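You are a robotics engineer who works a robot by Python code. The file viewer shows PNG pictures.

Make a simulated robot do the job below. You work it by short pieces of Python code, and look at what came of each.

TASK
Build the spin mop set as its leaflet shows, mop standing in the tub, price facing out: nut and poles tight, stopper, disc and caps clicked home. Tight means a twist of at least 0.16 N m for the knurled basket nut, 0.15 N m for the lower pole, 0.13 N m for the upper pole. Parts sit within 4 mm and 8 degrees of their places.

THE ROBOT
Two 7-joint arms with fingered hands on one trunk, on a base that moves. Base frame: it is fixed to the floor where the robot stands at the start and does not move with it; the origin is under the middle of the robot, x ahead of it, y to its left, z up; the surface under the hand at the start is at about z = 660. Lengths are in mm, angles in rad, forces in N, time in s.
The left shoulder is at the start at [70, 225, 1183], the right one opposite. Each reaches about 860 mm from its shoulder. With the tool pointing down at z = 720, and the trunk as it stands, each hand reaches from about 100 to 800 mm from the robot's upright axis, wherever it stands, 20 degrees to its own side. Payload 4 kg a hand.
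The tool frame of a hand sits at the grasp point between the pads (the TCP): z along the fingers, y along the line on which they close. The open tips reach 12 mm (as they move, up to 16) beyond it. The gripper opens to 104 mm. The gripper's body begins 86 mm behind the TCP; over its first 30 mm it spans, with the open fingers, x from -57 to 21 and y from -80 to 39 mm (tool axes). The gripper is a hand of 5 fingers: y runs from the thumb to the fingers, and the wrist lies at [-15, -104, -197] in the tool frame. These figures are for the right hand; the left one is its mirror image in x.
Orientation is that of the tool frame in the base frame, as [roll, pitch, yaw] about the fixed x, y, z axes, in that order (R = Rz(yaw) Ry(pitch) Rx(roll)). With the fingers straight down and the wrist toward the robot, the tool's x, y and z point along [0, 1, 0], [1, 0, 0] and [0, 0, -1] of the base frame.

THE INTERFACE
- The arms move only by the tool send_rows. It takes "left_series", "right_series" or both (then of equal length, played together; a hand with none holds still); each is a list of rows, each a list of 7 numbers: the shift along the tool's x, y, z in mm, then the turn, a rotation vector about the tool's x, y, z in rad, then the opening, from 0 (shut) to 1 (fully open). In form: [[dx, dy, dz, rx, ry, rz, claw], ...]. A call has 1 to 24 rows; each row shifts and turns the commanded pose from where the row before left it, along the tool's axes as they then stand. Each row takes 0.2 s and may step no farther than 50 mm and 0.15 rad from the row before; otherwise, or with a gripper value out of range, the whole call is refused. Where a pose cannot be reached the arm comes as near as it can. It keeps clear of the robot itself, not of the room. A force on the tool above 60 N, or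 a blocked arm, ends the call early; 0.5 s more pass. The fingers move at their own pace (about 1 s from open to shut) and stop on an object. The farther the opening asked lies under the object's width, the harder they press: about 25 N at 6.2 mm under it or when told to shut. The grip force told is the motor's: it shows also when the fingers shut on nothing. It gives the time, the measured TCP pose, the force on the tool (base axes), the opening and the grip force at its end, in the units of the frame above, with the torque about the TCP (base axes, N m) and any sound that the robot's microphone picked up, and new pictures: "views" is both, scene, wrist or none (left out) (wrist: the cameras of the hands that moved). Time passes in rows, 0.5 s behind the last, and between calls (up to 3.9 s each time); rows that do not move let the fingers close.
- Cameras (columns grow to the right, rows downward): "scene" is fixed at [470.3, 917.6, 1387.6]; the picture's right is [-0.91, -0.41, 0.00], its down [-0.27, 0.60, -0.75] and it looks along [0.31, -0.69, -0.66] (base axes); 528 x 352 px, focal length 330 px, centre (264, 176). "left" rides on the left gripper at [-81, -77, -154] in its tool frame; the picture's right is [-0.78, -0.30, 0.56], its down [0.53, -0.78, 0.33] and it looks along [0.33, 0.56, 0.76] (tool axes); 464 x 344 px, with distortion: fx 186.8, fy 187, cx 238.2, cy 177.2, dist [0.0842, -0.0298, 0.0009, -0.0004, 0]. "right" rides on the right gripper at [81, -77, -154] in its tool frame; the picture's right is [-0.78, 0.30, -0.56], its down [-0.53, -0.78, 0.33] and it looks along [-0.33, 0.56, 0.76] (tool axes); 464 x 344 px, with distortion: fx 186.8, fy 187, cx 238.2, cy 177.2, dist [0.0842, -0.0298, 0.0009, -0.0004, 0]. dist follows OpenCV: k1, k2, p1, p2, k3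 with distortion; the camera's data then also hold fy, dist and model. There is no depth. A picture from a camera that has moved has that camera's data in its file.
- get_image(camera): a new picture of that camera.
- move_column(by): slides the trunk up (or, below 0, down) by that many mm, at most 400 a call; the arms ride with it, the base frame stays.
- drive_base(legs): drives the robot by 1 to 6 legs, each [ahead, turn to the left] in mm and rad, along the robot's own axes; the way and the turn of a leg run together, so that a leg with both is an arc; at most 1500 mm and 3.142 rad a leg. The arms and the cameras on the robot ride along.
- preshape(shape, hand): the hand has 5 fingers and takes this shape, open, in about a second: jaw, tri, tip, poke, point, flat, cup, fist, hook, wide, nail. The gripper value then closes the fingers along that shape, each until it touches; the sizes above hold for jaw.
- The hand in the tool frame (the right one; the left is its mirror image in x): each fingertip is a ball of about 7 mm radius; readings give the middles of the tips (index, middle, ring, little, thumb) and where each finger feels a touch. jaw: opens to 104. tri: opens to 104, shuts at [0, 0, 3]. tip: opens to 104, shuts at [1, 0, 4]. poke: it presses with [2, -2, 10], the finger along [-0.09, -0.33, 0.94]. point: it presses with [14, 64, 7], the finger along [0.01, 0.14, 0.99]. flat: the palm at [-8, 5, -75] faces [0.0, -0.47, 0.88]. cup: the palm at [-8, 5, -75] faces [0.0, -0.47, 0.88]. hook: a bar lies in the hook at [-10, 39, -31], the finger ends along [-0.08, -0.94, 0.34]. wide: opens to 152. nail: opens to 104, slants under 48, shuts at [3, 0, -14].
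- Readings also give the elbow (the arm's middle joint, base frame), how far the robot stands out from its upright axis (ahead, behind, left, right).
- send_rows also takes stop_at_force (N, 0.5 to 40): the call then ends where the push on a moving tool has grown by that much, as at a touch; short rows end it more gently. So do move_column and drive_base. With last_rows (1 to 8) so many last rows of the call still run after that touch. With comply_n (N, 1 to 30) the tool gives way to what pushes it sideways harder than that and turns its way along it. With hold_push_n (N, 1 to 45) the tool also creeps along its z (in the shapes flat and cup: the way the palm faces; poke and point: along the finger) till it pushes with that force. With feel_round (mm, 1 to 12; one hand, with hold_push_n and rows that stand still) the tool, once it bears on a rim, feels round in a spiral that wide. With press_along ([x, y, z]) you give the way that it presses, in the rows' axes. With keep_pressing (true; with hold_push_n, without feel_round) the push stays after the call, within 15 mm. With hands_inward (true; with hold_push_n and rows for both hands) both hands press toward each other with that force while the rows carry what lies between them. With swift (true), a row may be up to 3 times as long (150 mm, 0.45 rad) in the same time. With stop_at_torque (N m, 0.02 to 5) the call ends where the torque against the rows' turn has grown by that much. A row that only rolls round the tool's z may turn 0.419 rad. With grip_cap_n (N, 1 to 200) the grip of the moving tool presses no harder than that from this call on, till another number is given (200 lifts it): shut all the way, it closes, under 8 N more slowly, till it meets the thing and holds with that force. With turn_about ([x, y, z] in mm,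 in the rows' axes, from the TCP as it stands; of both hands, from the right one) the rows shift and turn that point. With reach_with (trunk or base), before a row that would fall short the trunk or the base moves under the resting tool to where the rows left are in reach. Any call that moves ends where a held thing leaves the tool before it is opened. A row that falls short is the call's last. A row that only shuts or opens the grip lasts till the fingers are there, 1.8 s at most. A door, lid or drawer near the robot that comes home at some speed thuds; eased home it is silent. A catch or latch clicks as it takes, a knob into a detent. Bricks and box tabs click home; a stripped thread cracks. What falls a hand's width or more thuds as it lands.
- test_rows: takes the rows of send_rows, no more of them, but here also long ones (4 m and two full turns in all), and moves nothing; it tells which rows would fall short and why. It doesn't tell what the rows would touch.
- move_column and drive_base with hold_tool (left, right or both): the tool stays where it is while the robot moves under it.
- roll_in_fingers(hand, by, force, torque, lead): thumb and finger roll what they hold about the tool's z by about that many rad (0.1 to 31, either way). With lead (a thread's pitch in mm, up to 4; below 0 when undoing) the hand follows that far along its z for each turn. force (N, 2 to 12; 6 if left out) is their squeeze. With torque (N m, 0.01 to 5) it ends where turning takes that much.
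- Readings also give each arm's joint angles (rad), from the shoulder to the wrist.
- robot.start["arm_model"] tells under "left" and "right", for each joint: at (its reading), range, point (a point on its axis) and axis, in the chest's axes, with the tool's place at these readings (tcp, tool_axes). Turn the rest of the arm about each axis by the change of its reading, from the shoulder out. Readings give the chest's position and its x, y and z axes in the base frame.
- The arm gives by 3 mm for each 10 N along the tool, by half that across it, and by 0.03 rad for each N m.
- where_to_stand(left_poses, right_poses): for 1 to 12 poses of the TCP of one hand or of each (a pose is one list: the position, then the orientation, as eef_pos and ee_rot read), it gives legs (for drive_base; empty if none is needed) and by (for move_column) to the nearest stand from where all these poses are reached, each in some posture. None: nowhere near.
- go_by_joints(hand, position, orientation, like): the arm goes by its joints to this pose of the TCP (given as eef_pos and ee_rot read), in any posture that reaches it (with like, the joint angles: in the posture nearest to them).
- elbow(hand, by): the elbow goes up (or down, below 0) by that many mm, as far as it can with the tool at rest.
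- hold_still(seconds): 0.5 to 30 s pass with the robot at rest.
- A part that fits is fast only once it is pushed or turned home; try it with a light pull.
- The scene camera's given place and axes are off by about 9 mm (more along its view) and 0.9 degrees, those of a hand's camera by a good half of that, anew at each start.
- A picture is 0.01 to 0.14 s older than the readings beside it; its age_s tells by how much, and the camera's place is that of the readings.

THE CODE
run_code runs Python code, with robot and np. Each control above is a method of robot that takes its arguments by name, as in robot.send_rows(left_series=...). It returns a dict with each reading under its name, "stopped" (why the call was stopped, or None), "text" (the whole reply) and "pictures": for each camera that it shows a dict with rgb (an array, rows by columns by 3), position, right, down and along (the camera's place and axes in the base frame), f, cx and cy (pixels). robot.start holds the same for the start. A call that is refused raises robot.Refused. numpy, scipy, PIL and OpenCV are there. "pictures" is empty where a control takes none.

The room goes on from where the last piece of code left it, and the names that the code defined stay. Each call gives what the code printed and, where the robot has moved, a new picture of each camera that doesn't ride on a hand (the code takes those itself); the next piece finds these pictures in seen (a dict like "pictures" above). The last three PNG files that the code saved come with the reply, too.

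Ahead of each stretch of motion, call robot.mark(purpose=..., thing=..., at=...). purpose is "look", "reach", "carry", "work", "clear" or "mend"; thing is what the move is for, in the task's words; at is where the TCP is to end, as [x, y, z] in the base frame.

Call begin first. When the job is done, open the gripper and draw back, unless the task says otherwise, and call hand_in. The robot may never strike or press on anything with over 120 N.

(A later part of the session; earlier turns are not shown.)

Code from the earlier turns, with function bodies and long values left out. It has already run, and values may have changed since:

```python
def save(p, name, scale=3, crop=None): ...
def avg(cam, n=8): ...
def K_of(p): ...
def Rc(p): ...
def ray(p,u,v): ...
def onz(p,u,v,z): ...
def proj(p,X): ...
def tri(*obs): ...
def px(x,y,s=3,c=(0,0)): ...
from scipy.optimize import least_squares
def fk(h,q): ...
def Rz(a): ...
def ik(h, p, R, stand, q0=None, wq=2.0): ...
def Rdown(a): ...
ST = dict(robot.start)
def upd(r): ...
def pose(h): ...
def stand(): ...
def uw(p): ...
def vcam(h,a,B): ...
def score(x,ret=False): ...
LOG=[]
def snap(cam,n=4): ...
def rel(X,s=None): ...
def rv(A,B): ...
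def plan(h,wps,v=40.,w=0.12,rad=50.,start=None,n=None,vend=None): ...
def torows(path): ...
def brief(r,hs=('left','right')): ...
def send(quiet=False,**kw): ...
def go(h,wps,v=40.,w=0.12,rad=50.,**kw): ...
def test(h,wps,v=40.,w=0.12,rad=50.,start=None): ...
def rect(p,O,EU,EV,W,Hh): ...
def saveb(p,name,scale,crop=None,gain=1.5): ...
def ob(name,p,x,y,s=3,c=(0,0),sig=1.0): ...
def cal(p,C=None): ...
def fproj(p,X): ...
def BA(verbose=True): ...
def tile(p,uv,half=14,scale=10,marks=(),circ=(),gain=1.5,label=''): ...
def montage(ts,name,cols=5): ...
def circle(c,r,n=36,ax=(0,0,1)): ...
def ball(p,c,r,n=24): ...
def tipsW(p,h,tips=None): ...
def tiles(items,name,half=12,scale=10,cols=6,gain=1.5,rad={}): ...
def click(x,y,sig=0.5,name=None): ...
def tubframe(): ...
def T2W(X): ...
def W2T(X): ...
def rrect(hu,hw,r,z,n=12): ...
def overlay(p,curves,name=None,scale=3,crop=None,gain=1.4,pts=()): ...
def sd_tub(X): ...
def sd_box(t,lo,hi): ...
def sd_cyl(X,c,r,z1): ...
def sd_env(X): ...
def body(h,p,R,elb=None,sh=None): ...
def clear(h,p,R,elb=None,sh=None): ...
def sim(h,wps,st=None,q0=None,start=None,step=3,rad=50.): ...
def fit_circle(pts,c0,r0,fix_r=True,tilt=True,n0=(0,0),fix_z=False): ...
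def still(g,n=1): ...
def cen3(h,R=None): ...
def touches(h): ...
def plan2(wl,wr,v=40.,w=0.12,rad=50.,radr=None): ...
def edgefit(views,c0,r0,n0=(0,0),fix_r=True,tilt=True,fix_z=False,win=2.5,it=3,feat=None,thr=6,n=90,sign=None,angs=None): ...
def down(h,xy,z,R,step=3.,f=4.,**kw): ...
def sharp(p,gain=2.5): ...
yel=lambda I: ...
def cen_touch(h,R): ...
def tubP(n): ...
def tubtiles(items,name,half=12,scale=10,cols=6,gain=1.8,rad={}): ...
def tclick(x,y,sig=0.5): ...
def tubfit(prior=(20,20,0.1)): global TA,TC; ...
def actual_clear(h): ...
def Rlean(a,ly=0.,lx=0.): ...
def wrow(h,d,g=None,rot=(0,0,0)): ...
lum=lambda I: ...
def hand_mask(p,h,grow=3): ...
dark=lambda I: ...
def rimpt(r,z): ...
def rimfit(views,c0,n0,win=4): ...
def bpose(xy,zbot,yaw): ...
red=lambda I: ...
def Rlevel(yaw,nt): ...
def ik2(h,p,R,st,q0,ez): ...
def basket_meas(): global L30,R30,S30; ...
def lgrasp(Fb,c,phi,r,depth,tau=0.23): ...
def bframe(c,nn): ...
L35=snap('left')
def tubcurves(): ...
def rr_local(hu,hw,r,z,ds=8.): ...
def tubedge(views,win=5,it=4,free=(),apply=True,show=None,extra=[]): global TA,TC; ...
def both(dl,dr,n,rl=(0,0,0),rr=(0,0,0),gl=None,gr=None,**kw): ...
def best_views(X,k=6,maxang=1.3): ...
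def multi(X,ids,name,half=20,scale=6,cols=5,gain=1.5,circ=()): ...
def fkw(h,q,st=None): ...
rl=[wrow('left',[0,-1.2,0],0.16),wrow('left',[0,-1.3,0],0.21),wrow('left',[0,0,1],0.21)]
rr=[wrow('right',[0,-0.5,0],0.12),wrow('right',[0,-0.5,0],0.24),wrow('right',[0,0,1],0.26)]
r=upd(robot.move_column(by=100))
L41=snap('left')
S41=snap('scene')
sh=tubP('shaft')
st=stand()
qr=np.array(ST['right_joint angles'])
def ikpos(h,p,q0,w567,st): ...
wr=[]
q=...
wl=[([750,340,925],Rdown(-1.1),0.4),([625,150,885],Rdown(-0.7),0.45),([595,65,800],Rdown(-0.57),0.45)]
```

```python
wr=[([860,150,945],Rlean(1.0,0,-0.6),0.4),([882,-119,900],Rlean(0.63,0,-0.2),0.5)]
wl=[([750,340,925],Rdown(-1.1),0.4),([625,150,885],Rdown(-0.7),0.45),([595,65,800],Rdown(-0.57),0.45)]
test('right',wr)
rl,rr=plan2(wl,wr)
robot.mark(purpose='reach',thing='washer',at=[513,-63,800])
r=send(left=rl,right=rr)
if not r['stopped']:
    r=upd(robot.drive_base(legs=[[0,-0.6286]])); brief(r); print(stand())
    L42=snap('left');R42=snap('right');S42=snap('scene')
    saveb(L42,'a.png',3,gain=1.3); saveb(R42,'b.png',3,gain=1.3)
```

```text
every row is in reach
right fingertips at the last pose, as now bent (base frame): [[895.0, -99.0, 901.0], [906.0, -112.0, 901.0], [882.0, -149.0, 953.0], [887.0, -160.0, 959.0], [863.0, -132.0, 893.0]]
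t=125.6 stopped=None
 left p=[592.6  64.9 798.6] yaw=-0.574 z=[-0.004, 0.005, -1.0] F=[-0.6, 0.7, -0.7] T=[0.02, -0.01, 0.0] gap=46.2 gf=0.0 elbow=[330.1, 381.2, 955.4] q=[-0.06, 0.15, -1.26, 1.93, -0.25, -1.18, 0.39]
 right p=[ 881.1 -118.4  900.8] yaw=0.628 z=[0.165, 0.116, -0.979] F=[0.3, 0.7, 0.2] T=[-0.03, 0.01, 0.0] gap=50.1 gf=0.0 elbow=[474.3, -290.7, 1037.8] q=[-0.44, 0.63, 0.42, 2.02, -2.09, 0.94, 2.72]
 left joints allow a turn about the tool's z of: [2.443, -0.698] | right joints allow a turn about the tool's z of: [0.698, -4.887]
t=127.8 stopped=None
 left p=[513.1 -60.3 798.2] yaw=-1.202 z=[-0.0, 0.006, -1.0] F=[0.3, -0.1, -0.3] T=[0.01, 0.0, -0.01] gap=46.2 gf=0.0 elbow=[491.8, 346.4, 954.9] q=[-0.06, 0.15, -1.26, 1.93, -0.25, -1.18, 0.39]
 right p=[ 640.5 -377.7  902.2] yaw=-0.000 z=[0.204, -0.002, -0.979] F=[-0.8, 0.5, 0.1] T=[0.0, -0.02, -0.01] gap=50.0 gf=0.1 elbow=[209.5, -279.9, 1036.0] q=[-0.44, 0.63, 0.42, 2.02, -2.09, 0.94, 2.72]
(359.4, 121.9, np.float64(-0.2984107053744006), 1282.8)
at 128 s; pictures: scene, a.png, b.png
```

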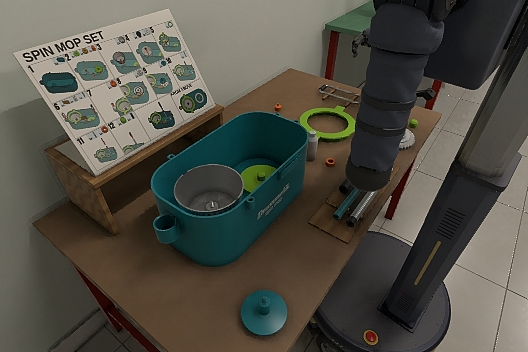

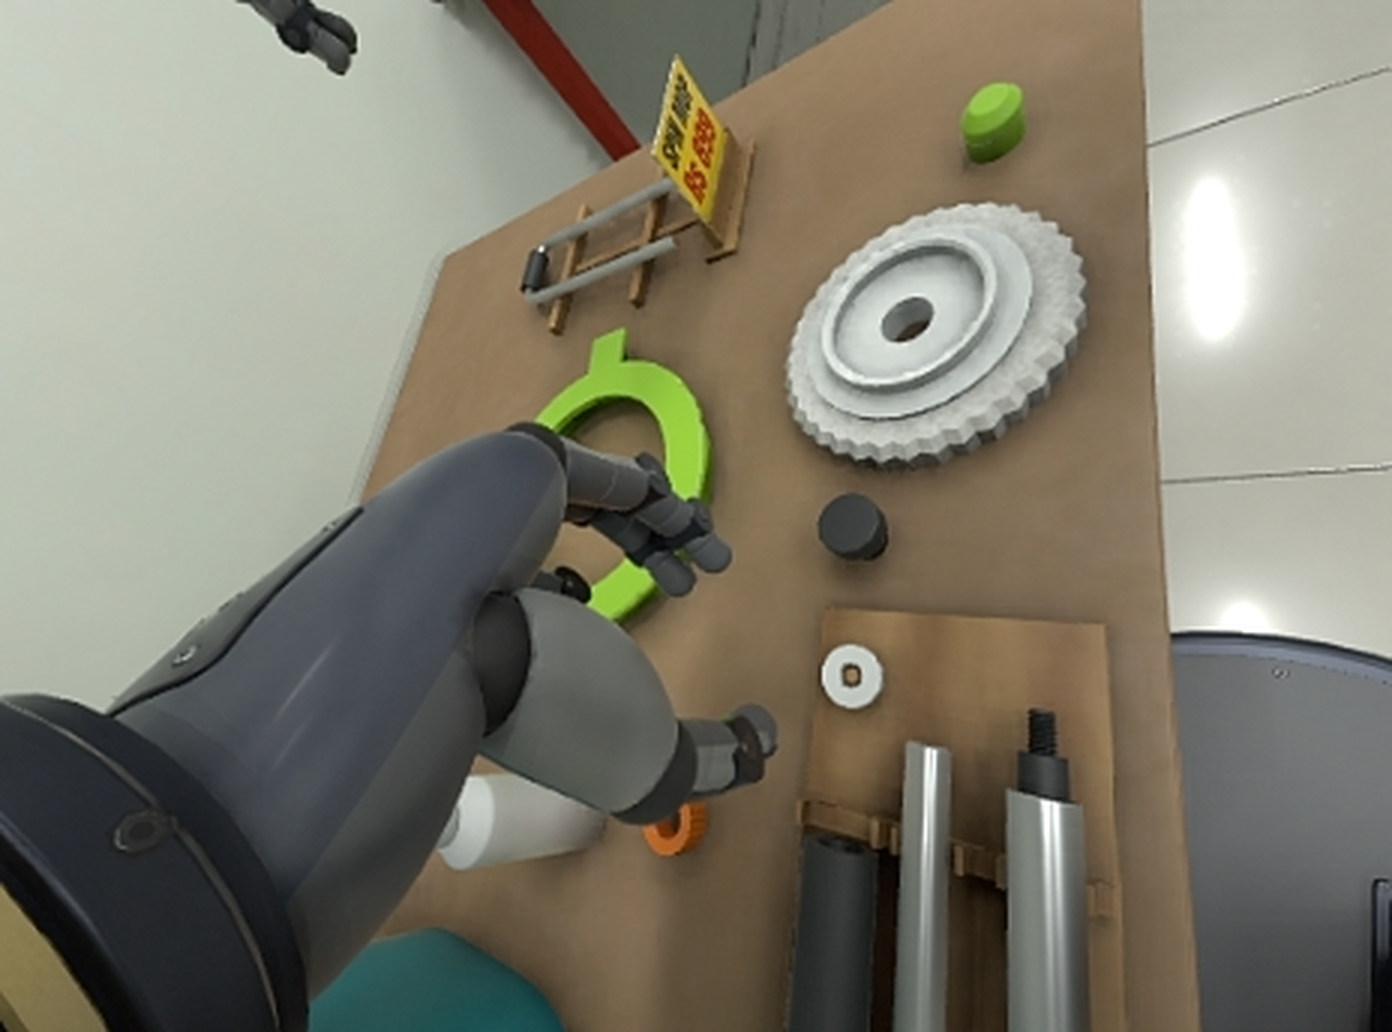

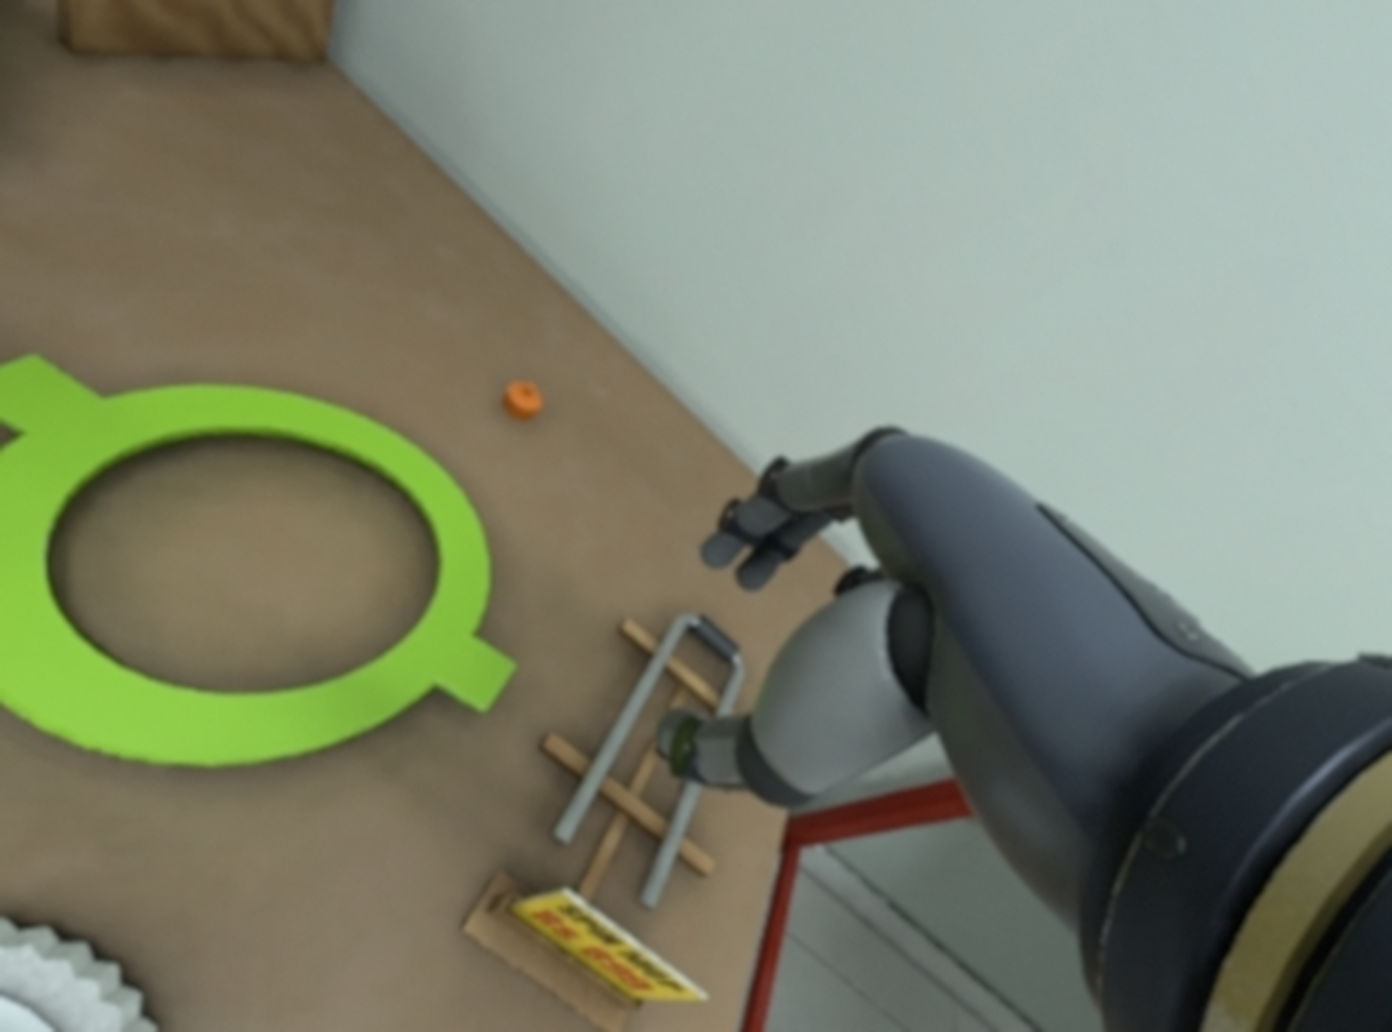

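```python
saveb(L42,'a.png',12,crop=(255,150,345,250),gain=1.2)
ids=[L42['id'],2,22,L35['id'],S41['id'],6]
multi([513.4,-62.6,677.5],ids,'b.png',half=14,scale=12,cols=3,gain=1.1,circ=[circle([513.4,-62.6,677.5],16,24)])
multi([500,-141,700],ids,'c.png',half=18,scale=10,cols=3,gain=1.8,circ=[circle([500,-141,700],15,24)])
```

```text
at 128 s; pictures: a.png, b.png, c.png
```

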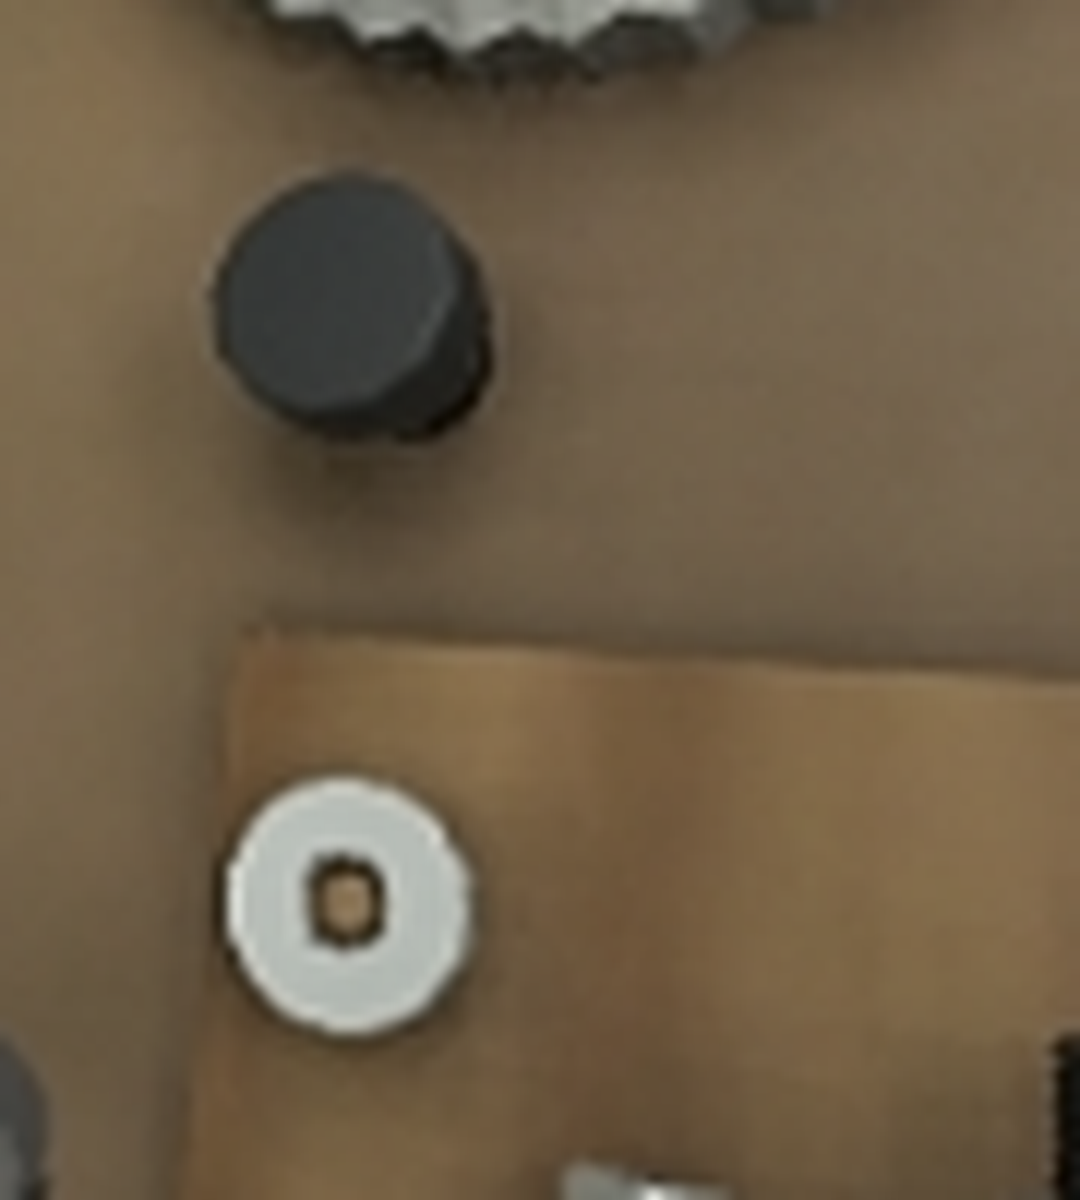

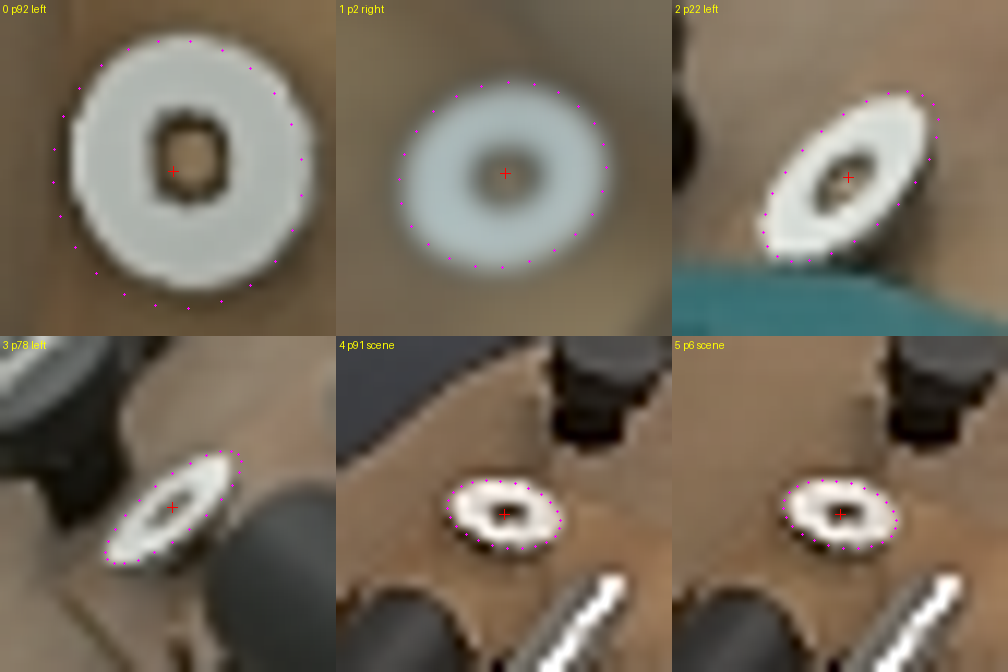

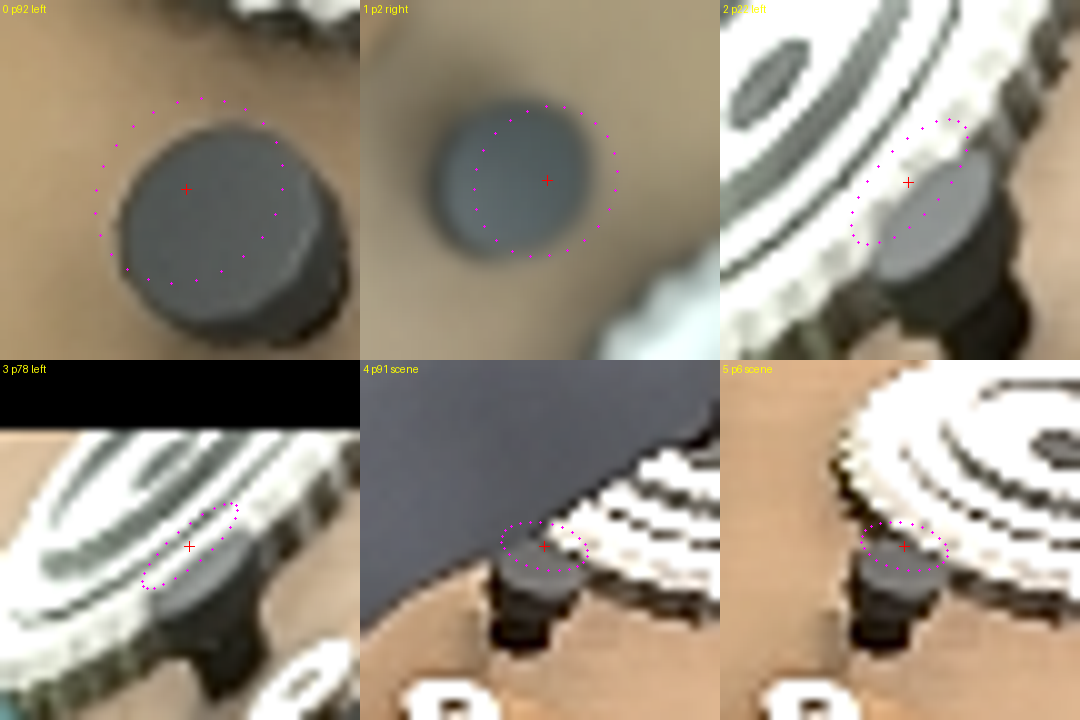

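```python
def mpts(X,ids,half,scale,cols,clicks):
    out=[]
    for (x,y) in clicks:
        W=2*half*scale; k=int(y//W)*cols+int(x//W); p=LOG[ids[k]]; uv=fproj(cal(p),np.array(X,float))[0]; _,o=tile(p,uv,half,scale)
        out.append((cal(p),o[0]+(x%W)/scale-0.5,o[1]+(y%W)/scale-0.5))
    return out
o=mpts([513.4,-62.6,677.5],ids,14,12,3,[(192,162),(506,178),(845,180),(170,508),(507,514)])
print(tri(*o)); print([onz(*o[0],z) for z in (675,677,679)])
o=mpts([500,-141,700],ids,18,10,3,[(220,218),(515,180),(933,217),(205,578),(898,572)])
print(tri(*o)); print([onz(*o[0],z) for z in (690,693,696)])
print(edgefit([L42],[512,-64,677],15.7,fix_r=False,tilt=False,fix_z=True,feat=lambda a:a[...,2]))
print(ST['left_fingertips'] if 'left_fingertips' in ST else [k for k in ST.keys()])
```

```text
(array([512.7 , -63.84, 676.74]), array([1.45, 0.76, 0.64, 0.8 , 0.19]))
[array([511.79, -63.91, 675.  ]), array([511.06, -63.6 , 677.  ]), array([510.33, -63.28, 679.  ])]
(array([ 499.38, -138.32,  690.83]), array([1.32, 1.45, 1.02, 0.5 , 0.42]))
[array([ 498.7 , -139.61,  690.  ]), array([ 497.69, -138.25,  693.  ]), array([ 496.68, -136.88,  696.  ])]
(array([511.54, -64.07, 677.  ]), array([0., 0., 1.]), np.float64(15.204119086963155), np.float64(0.2675785262840014), [90])
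[[-9.2, 30.0, 3.7], [7.6, 30.3, 4.0], [25.3, -6.8, -55.2], [36.8, -8.3, -62.6], [-0.8, -31.0, 3.6]]
at 128 s; pictures: none, as the robot has not moved
```

```python
for nm,(x,y),z in (('steel end',(928,748),688),('tube end',(840,845),690),('stud end',(1042,712),688),('rack',(803,803),680)):
    print(nm,onz(cal(L42),*px(x,y),z))
WA=np.array([511.8,-64.0,677.]); YW=-1.0; RW=Rdown(YW)
def tcp_for(X,R,c): return np.array(X,float)-R@np.array(c,float)
pw=tcp_for([WA[0],WA[1],675.5],RW,[-0.8,-0.5,3.7]); print(pw, 'thumb',pw+RW@[0,-31,3.6])
test('left',[(pw+[0,0,25],RW,0.44),(pw,RW,0.44)])
robot.mark(purpose='reach',thing='washer',at=pw.round().tolist())
r=go('left',[(pw+[0,0,24],RW,0.44)],v=30)
L43=snap('left')
c=edgefit([L43],WA,15.2,fix_r=False,tilt=False,fix_z=True,feat=lambda a:a[...,2]); print(c)
print(edgefit([L42,L43],WA,15.2,fix_r=False,tilt=False,feat=lambda a:a[...,2]))
overlay(L43,[circle(c[0],15.2,30),circle(c[0]-[0,0,3],15.2,30)],'a.png',8,crop=(200,140,330,280),gain=1.2)
```

```text
steel end [477.71 -30.13 688.  ]
tube end [520.4    7.01 690.  ]
stud end [433.13 -42.28 688.  ]
rack [541.15  -8.03 680.  ]
[512.74 -63.99 679.2 ] thumb [495.99 -37.9  675.6 ]
every row is in reach
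left fingertips at the last pose, as now bent (base frame): [[522.0, -94.0, 676.0], [537.0, -85.0, 676.0], [531.0, -45.0, 735.0], [540.0, -38.0, 742.0], [497.0, -38.0, 677.0]]
t=129.1 stopped=None
 left p=[513.2 -63.8 701.7] yaw=-0.999 z=[-0.001, -0.0, -1.0] F=[-0.1, -0.4, 0.5] T=[-0.02, -0.01, 0.02] gap=46.2 gf=0.1 elbow=[451.0, 338.9, 955.2] q=[-0.16, 0.08, -1.19, 1.59, -0.5, -0.91, 0.65]
 left joints allow a turn about the tool's z of: [2.269, -0.524]
(array([513.26, -63.1 , 677.  ]), array([0., 0., 1.]), np.float64(15.201758607394217), np.float64(0.5194890574859239), [90])
(array([508.77, -62.53, 684.37]), array([0., 0., 1.]), np.float64(14.659452199346143), np.float64(0.5148225481788323), [90, 89])
at 129 s; pictures: scene, a.png
```

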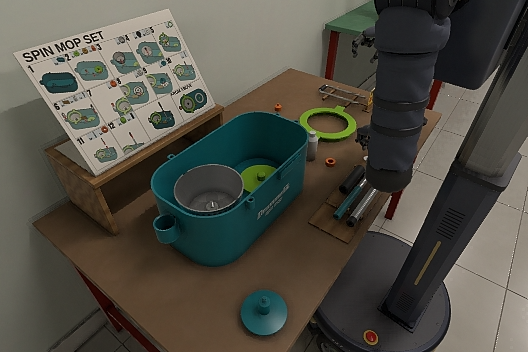

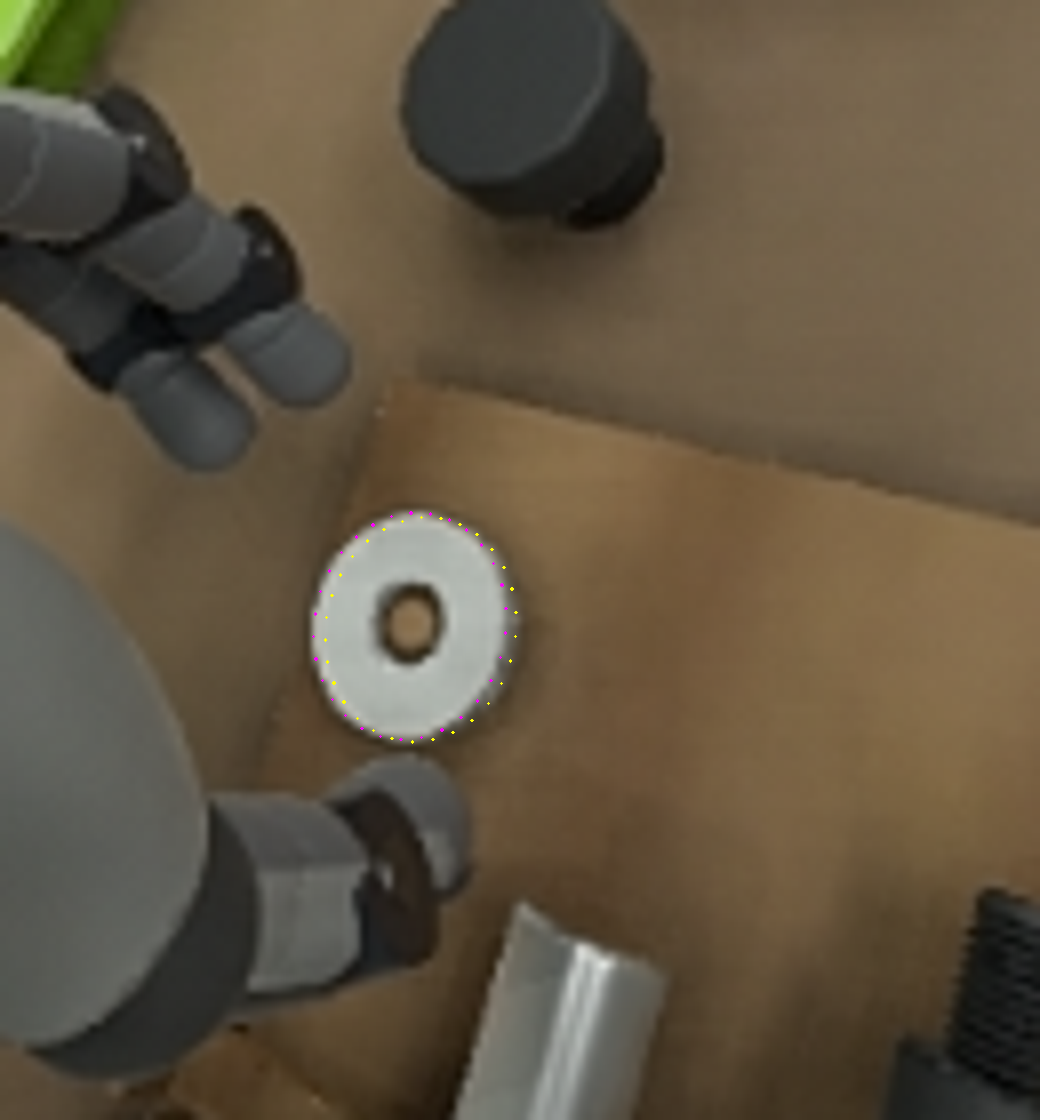

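```python
WA=np.array([513.0,-63.3,677.]); RW=Rdown(-1.5)
pw=tcp_for([WA[0],WA[1],675.3],RW,[-0.8,-0.5,3.7])
r=go('left',[(pw+[0,0,14],RW,0.42),(pw,RW,0.40)],v=10,w=0.13,rad=4)
L44=snap('left')
c=edgefit([L44],WA,15.2,fix_r=False,tilt=False,fix_z=True,feat=lambda a:a[...,2]); print(c)
p,R=pose('left'); print('in tool',R.T@(c[0]-p)); print(ST['left_fingertips'])
overlay(L44,[circle(c[0],15.2,30),circle(c[0]-[0,0,3],15.2,30)],'a.png',8,crop=(200,140,330,280),gain=1.2)
```

```text
t=130.8 stopped=None
 left p=[514.2 -64.3 680.8] yaw=-1.498 z=[0.0, -0.001, -1.0] F=[-0.2, -0.4, 0.4] T=[-0.03, 0.01, 0.0] gap=40.7 gf=0.0 elbow=[549.3, 339.1, 958.2] q=[0.13, 0.18, -1.4, 1.52, 0.01, -0.74, 0.25]
 left joints allow a turn about the tool's z of: [1.745, -0.873]
(array([513.21, -62.58, 677.  ]), array([0., 0., 1.]), np.float64(15.260317271820961), np.float64(0.6929820933223158), [79])
in tool [-0.86 -1.79  3.8 ]
[[-8.0, 27.8, 4.0], [7.7, 28.3, 3.4], [25.3, -6.8, -55.2], [35.8, -8.1, -60.7], [-0.4, -29.2, 3.1]]
at 131 s; pictures: scene, a.png
```

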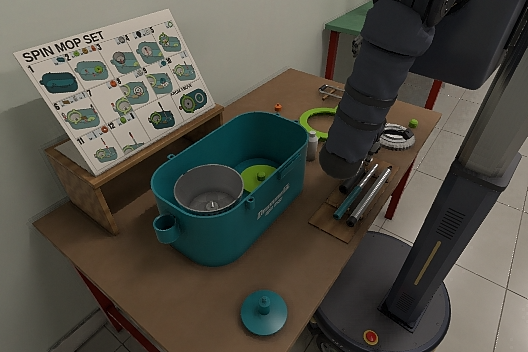

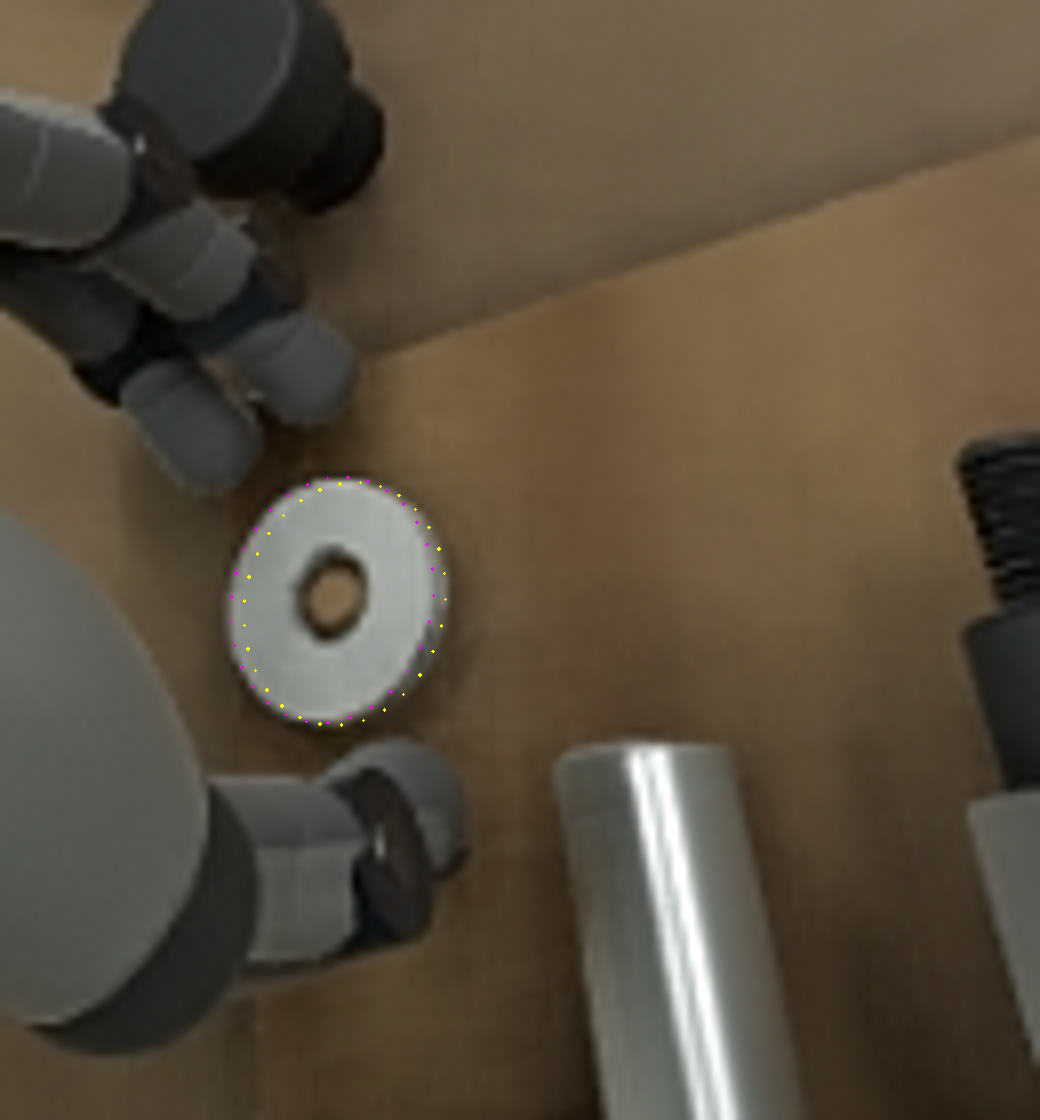

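```python
r=send(left=[[0,-0.5,1.9,0,0,0,0.36]]+still(0.0,3),grip_cap_n=8)
print(ST['left_fingertips'])
if not r['stopped'] and 24<ST['left_gap' if 'left_gap' in ST else 'left_opening']<36 if ('left_gap' in ST or 'left_opening' in ST) else False:
    pass
print([k for k in ST.keys()])
```

```text
t=132.9 stopped=None
 left p=[514.9 -63.4 678.4] yaw=-1.498 z=[-0.0, 0.001, -1.0] F=[-0.9, 0.1, -0.2] T=[0.02, 0.03, 0.05] gap=23.8 gf=6.7 elbow=[551.7, 340.8, 956.9] q=[0.13, 0.18, -1.4, 1.52, 0.0, -0.74, 0.25]
 left_touch: [[-6.4, 13.7, 4.0], [4.9, 14.6, 2.8], -, -, [-0.5, -13.8, 2.8]] | left joints allow a turn about the tool's z of: [1.745, -0.873]
[[-9.2, 19.1, 4.1], [7.2, 17.8, 2.8], [24.9, -6.6, -62.1], [36.3, -7.0, -67.4], [-0.4, -19.7, 3.1]]
['stopped', 'text', 'time_s', 'left_eef_pos', 'left_ee_rot', 'left_contact_force', 'left_wrist_torque', 'left_finger_gap', 'left_grasp_force', 'left_shape', 'left_fingertips', 'left_joint angles', 'left_elbow', 'right_eef_pos', 'right_ee_rot', 'right_contact_force', 'right_wrist_torque', 'right_finger_gap', 'right_grasp_force', 'right_shape', 'right_fingertips', 'right_joint angles', 'right_elbow', 'trunk travel left (down, up)', 'robot x, y, heading', 'stands out', 'chest position', 'chest axes', 'pictures', 'arm_model', "left joints allow a turn about the tool's z of", 'left_touch', "right joints allow a turn about the tool's z of", 'stopped in row 8 (left hand)', 'left_mean force', 'right_mean force', 'stopped in row 5 (left hand)', 'right_touch', 'stopped in row 7 (right hand)', 'stopped in row 13 (right hand)', 'heard', 'stopped in row 8 (right hand)', 'stopped in row 3 (right hand)']
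at 133 s; pictures: scene
```

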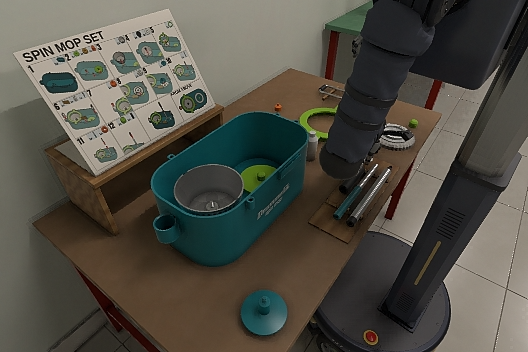

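```python
robot.mark(purpose='carry',thing='washer',at=[847,409,775])
r=send(left=[[0,0,-d,0,0,0,0] for d in (3,6,10,14,14)])
L45=snap('left'); p,R=pose('left')
c=edgefit([L45],p+R@[-0.6,0,1.5],15.2,fix_r=True,tilt=True,feat=lambda a:a[...,2]); print(c); print('in tool',R.T@(c[0]-p),R.T@c[1])
c=edgefit([L45],p+R@[-0.6,0,1.5],15.2,fix_r=True,tilt=False,fix_z=True,feat=lambda a:a[...,2]); print(c); print('in tool',R.T@(c[0]-p))
overlay(L45,[circle(c[0],15.2,30),circle(c[0]-[0,0,3],15.2,30),circle(c[0],5.2,20)],'a.png',12,crop=(210,180,290,260),gain=1.2)
```

```text
t=134.3 stopped=None
 left p=[513.5 -63.  725.6] yaw=-1.498 z=[0.002, -0.0, -1.0] F=[0.2, 0.4, 0.5] T=[-0.02, -0.01, 0.0] gap=24.8 gf=7.6 elbow=[552.7, 347.5, 959.8] q=[0.14, 0.2, -1.4, 1.69, 0.03, -0.89, 0.24]
 left_touch: [[-6.3, 14.8, 4.2], [6.4, 14.4, 2.9], -, -, [-0.3, -12.5, 3.5]] | left joints allow a turn about the tool's z of: [1.92, -1.047]
(array([513.04, -65.52, 721.22]), array([-0.17, -0.04,  0.98]), 15.2, np.float64(0.5447530576924217), [65])
in tool [-0.65  2.48  4.38] [-0.17  0.02 -0.99]
(array([511.75, -64.4 , 724.1 ]), array([0., 0., 1.]), 15.2, np.float64(1.0120580091928344), [76])
in tool [-1.85  1.27  1.5 ]
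at 134 s; pictures: scene, a.png
```

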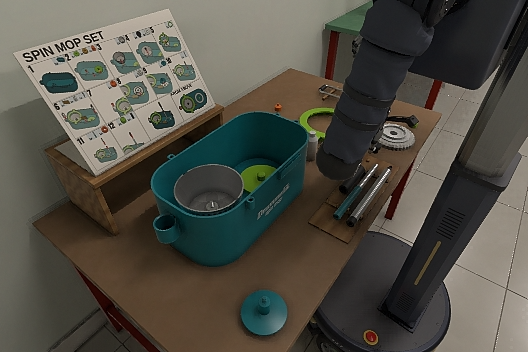

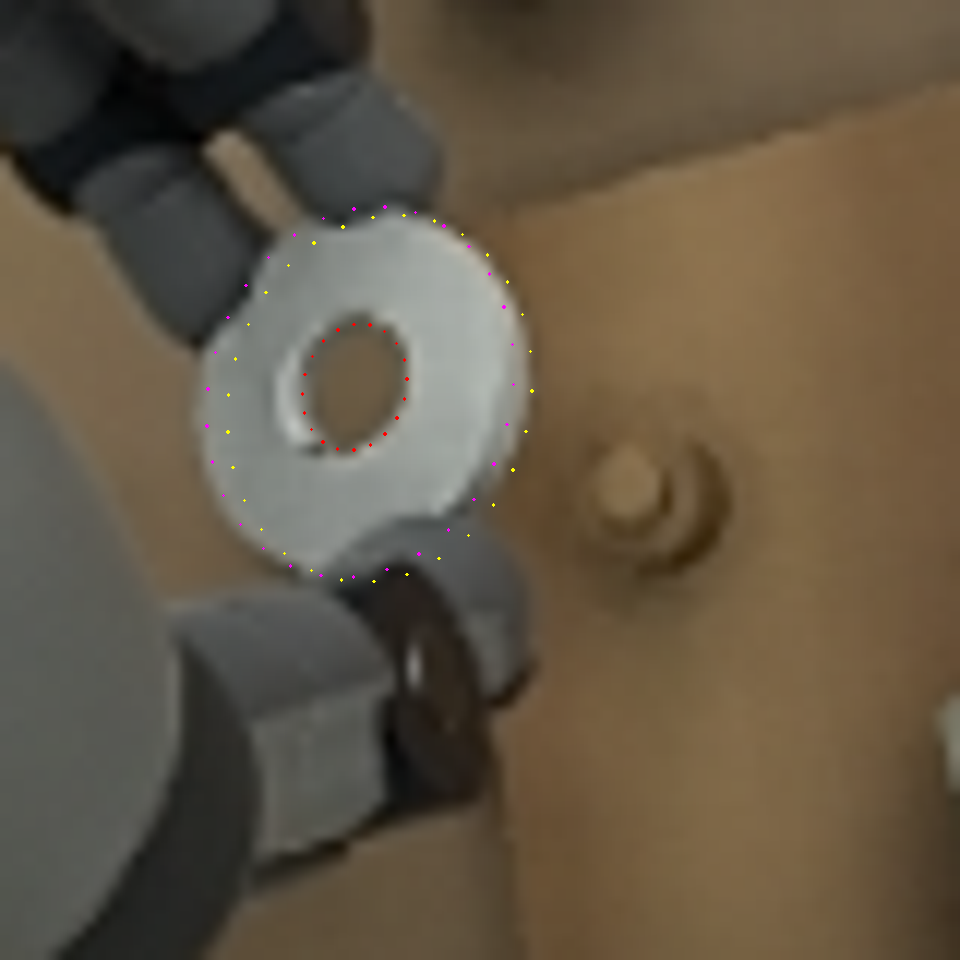

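```python
WH=np.array([-1.2,1.2,3.5]); RS=Rdown(-0.6)
ps=tcp_for([sh[0],sh[1],773],RS,WH)
wl=[([560,70,870],Rdown(-1.25),0),([700,280,910],Rdown(-0.9),0),(ps*[1,1,0]+[0,0,900],RS,0),(ps,RS,0)]
sim('left',wl,step=3); test('left',wl)
```

```text
[514. -63. 726.] e=0 [ 0.14  0.21 -1.4   1.7   0.02 -0.88  0.24] elb [552. 349. 959.] [(96, 'palm', 'table'), (121, 'fore', 'tub')]
[534.  -3. 791.] e=0 [ 0.09  0.4  -1.33  2.05 -0.01 -1.06  0.31] elb [554. 412. 972.] [(125, 'palm', 'bottle'), (137, 'palm', 'tub')]
[567.  78. 866.] e=0 [ 0.03  0.65 -1.21  2.42  0.01 -1.21  0.41] elb [ 561.  487. 1009.] [(103, 'palm', 'tub'), (169, 'palm', 'bottle')]
[629. 173. 890.] e=17 [ 0.2   1.1  -1.23  2.49  0.11 -0.93  0.71] elb [ 614.  578. 1122.] [(75, 'palm', 'tub'), (212, 'palm', 'bottle')]
[695. 269. 907.] e=4 [ 0.49  1.54 -1.43  2.49  0.15 -0.59  0.96] elb [ 604.  626. 1259.] [(90, 'palm', 'tub'), (277, 'palm', 'table')]
[778. 349. 905.] e=0 [ 0.51  1.68 -1.33  2.27  0.42 -0.35  0.87] elb [ 584.  633. 1301.] [(110, 'palm', 'tub'), (206, 'palm', 'holder')]
[847. 411. 858.] e=0 [ 0.44  1.58 -1.26  1.94  0.65 -0.22  0.72] elb [ 600.  628. 1271.] [(93, 'palm', 'tub'), (116, 'palm', 'holder')]
[847. 411. 776.] e=0 [ 0.24  1.38 -1.15  1.72  0.32 -0.16  0.94] elb [ 612.  615. 1207.] [(56, 'palm', 'tub'), (72, 'palm', 'holder')]
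left hand would fall short: row 7, 8, 9, 10, 11 (row 7: the arm would meet the robot's body; short by 7.0 mm and 0.017 rad; another posture of the arm reaches the last pose; with reach_with the robot looks for a place from which the rows are in reach)
left fingertips at the last pose, as now bent (base frame): [[859.0, 391.0, 772.0], [869.0, 407.0, 773.0], [859.0, 433.0, 842.0], [866.0, 443.0, 846.0], [833.0, 420.0, 774.0]]
at 134 s; pictures: scene
```

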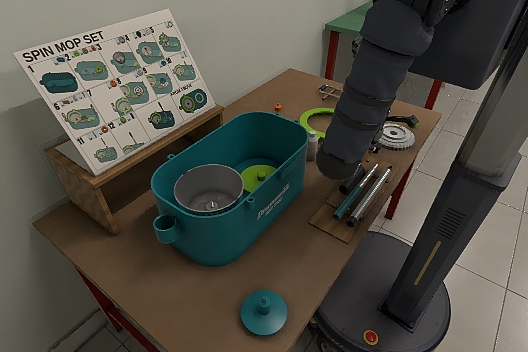

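```python
wl=[([590,-50,840],Rdown(-1.3),0),([720,70,890],Rdown(-1.05),0),([815,260,890],Rdown(-0.8),0),(ps*[1,1,0]+[0,0,875],RS,0),(ps,RS,0)]
sim('left',wl,step=3); test('left',wl)
```

```text
[514. -63. 726.] e=0 [ 0.14  0.21 -1.4   1.7   0.02 -0.88  0.24] elb [552. 349. 959.] [(96, 'palm', 'table'), (121, 'fore', 'tub')]
[564. -54. 802.] e=0 [ 0.18  0.26 -1.29  1.94  0.07 -1.12  0.29] elb [572. 359. 965.] [(119, 'palm', 'bottle'), (126, 'elbow', 'tub')]
[645.   0. 861.] e=0 [ 0.23  0.41 -1.11  2.17  0.2  -1.26  0.35] elb [603. 404. 984.] [(97, 'palm', 'tub'), (125, 'palm', 'bottle')]
[724.  83. 888.] e=0 [ 0.24  0.68 -0.89  2.27  0.39 -1.21  0.38] elb [ 622.  479. 1026.] [(70, 'palm', 'tub'), (163, 'palm', 'bottle')]
[779. 187. 890.] e=0 [ 0.13  1.02 -0.7   2.27  0.57 -0.96  0.42] elb [ 610.  566. 1102.] [(118, 'palm', 'tub'), (183, 'palm', 'stand')]
[823. 297. 886.] e=0 [-0.03  1.37 -0.59  2.16  0.71 -0.6   0.51] elb [ 600.  619. 1204.] [(111, 'palm', 'tub'), (163, 'palm', 'stand')]
[846. 405. 858.] e=0 [-0.15  1.58 -0.66  1.95  0.62 -0.23  0.74] elb [ 602.  628. 1270.] [(93, 'palm', 'tub'), (120, 'palm', 'holder')]
[847. 411. 776.] e=0 [-0.05  1.34 -0.79  1.72  0.65 -0.2   0.54] elb [ 594.  617. 1192.] [(56, 'palm', 'tub'), (72, 'palm', 'holder')]
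every row is in reach
left fingertips at the last pose, as now bent (base frame): [[859.0, 391.0, 772.0], [868.0, 406.0, 773.0], [859.0, 433.0, 842.0], [866.0, 443.0, 846.0], [833.0, 420.0, 774.0]]
at 134 s; pictures: scene
```

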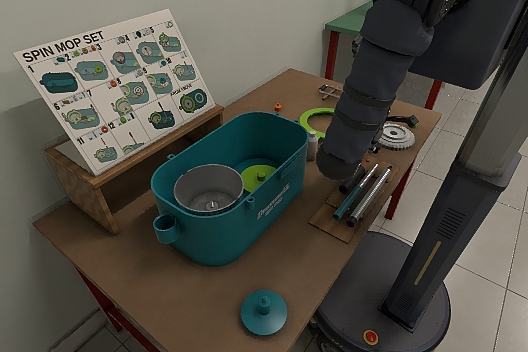

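```python
r=go('left',wl,rad=40)
L46=snap('left'); S46=snap('scene'); p,R=pose('left')
tubedge([L46],apply=False); tubedge([S46],apply=False,win=2)
overlay(L46,[circle(sh,4,16),circle([*sh[:2],741.5],16.2,24)],'a.png',12,crop=(210,175,310,265),gain=1.3)
saveb(L46,'b.png',3,gain=1.3)
```

```text
t=138.9 stopped=None
 left p=[848.2 410.2 776.2] yaw=-0.603 z=[-0.003, 0.001, -1.0] F=[0.9, -0.1, -0.4] T=[0.02, -0.03, -0.02] gap=23.7 gf=7.6 elbow=[589.0, 618.8, 1187.2] q=[-0.12, 1.32, -0.69, 1.73, 0.74, -0.22, 0.43]
 left_touch: [[-5.7, 13.8, 3.9], [6.4, 13.7, 2.8], -, -, [-0.1, -13.7, 2.7]] | left joints allow a turn about the tool's z of: [0.0, -4.538]
tubedge [824.88 296.34  -0.2  121.   228.    86.   849.5 ] d [-0.3 -4.7 -1.5] n 27 med 0.05 shaft [847.  404.3 760.9]
tubedge [825.02 301.82  -0.21 121.   228.    86.   849.5 ] d [-0.2  0.8 -4.8] n 44 med 0.05 shaft [847.5 409.7 760.9]
at 139 s; pictures: scene, a.png, b.png
```

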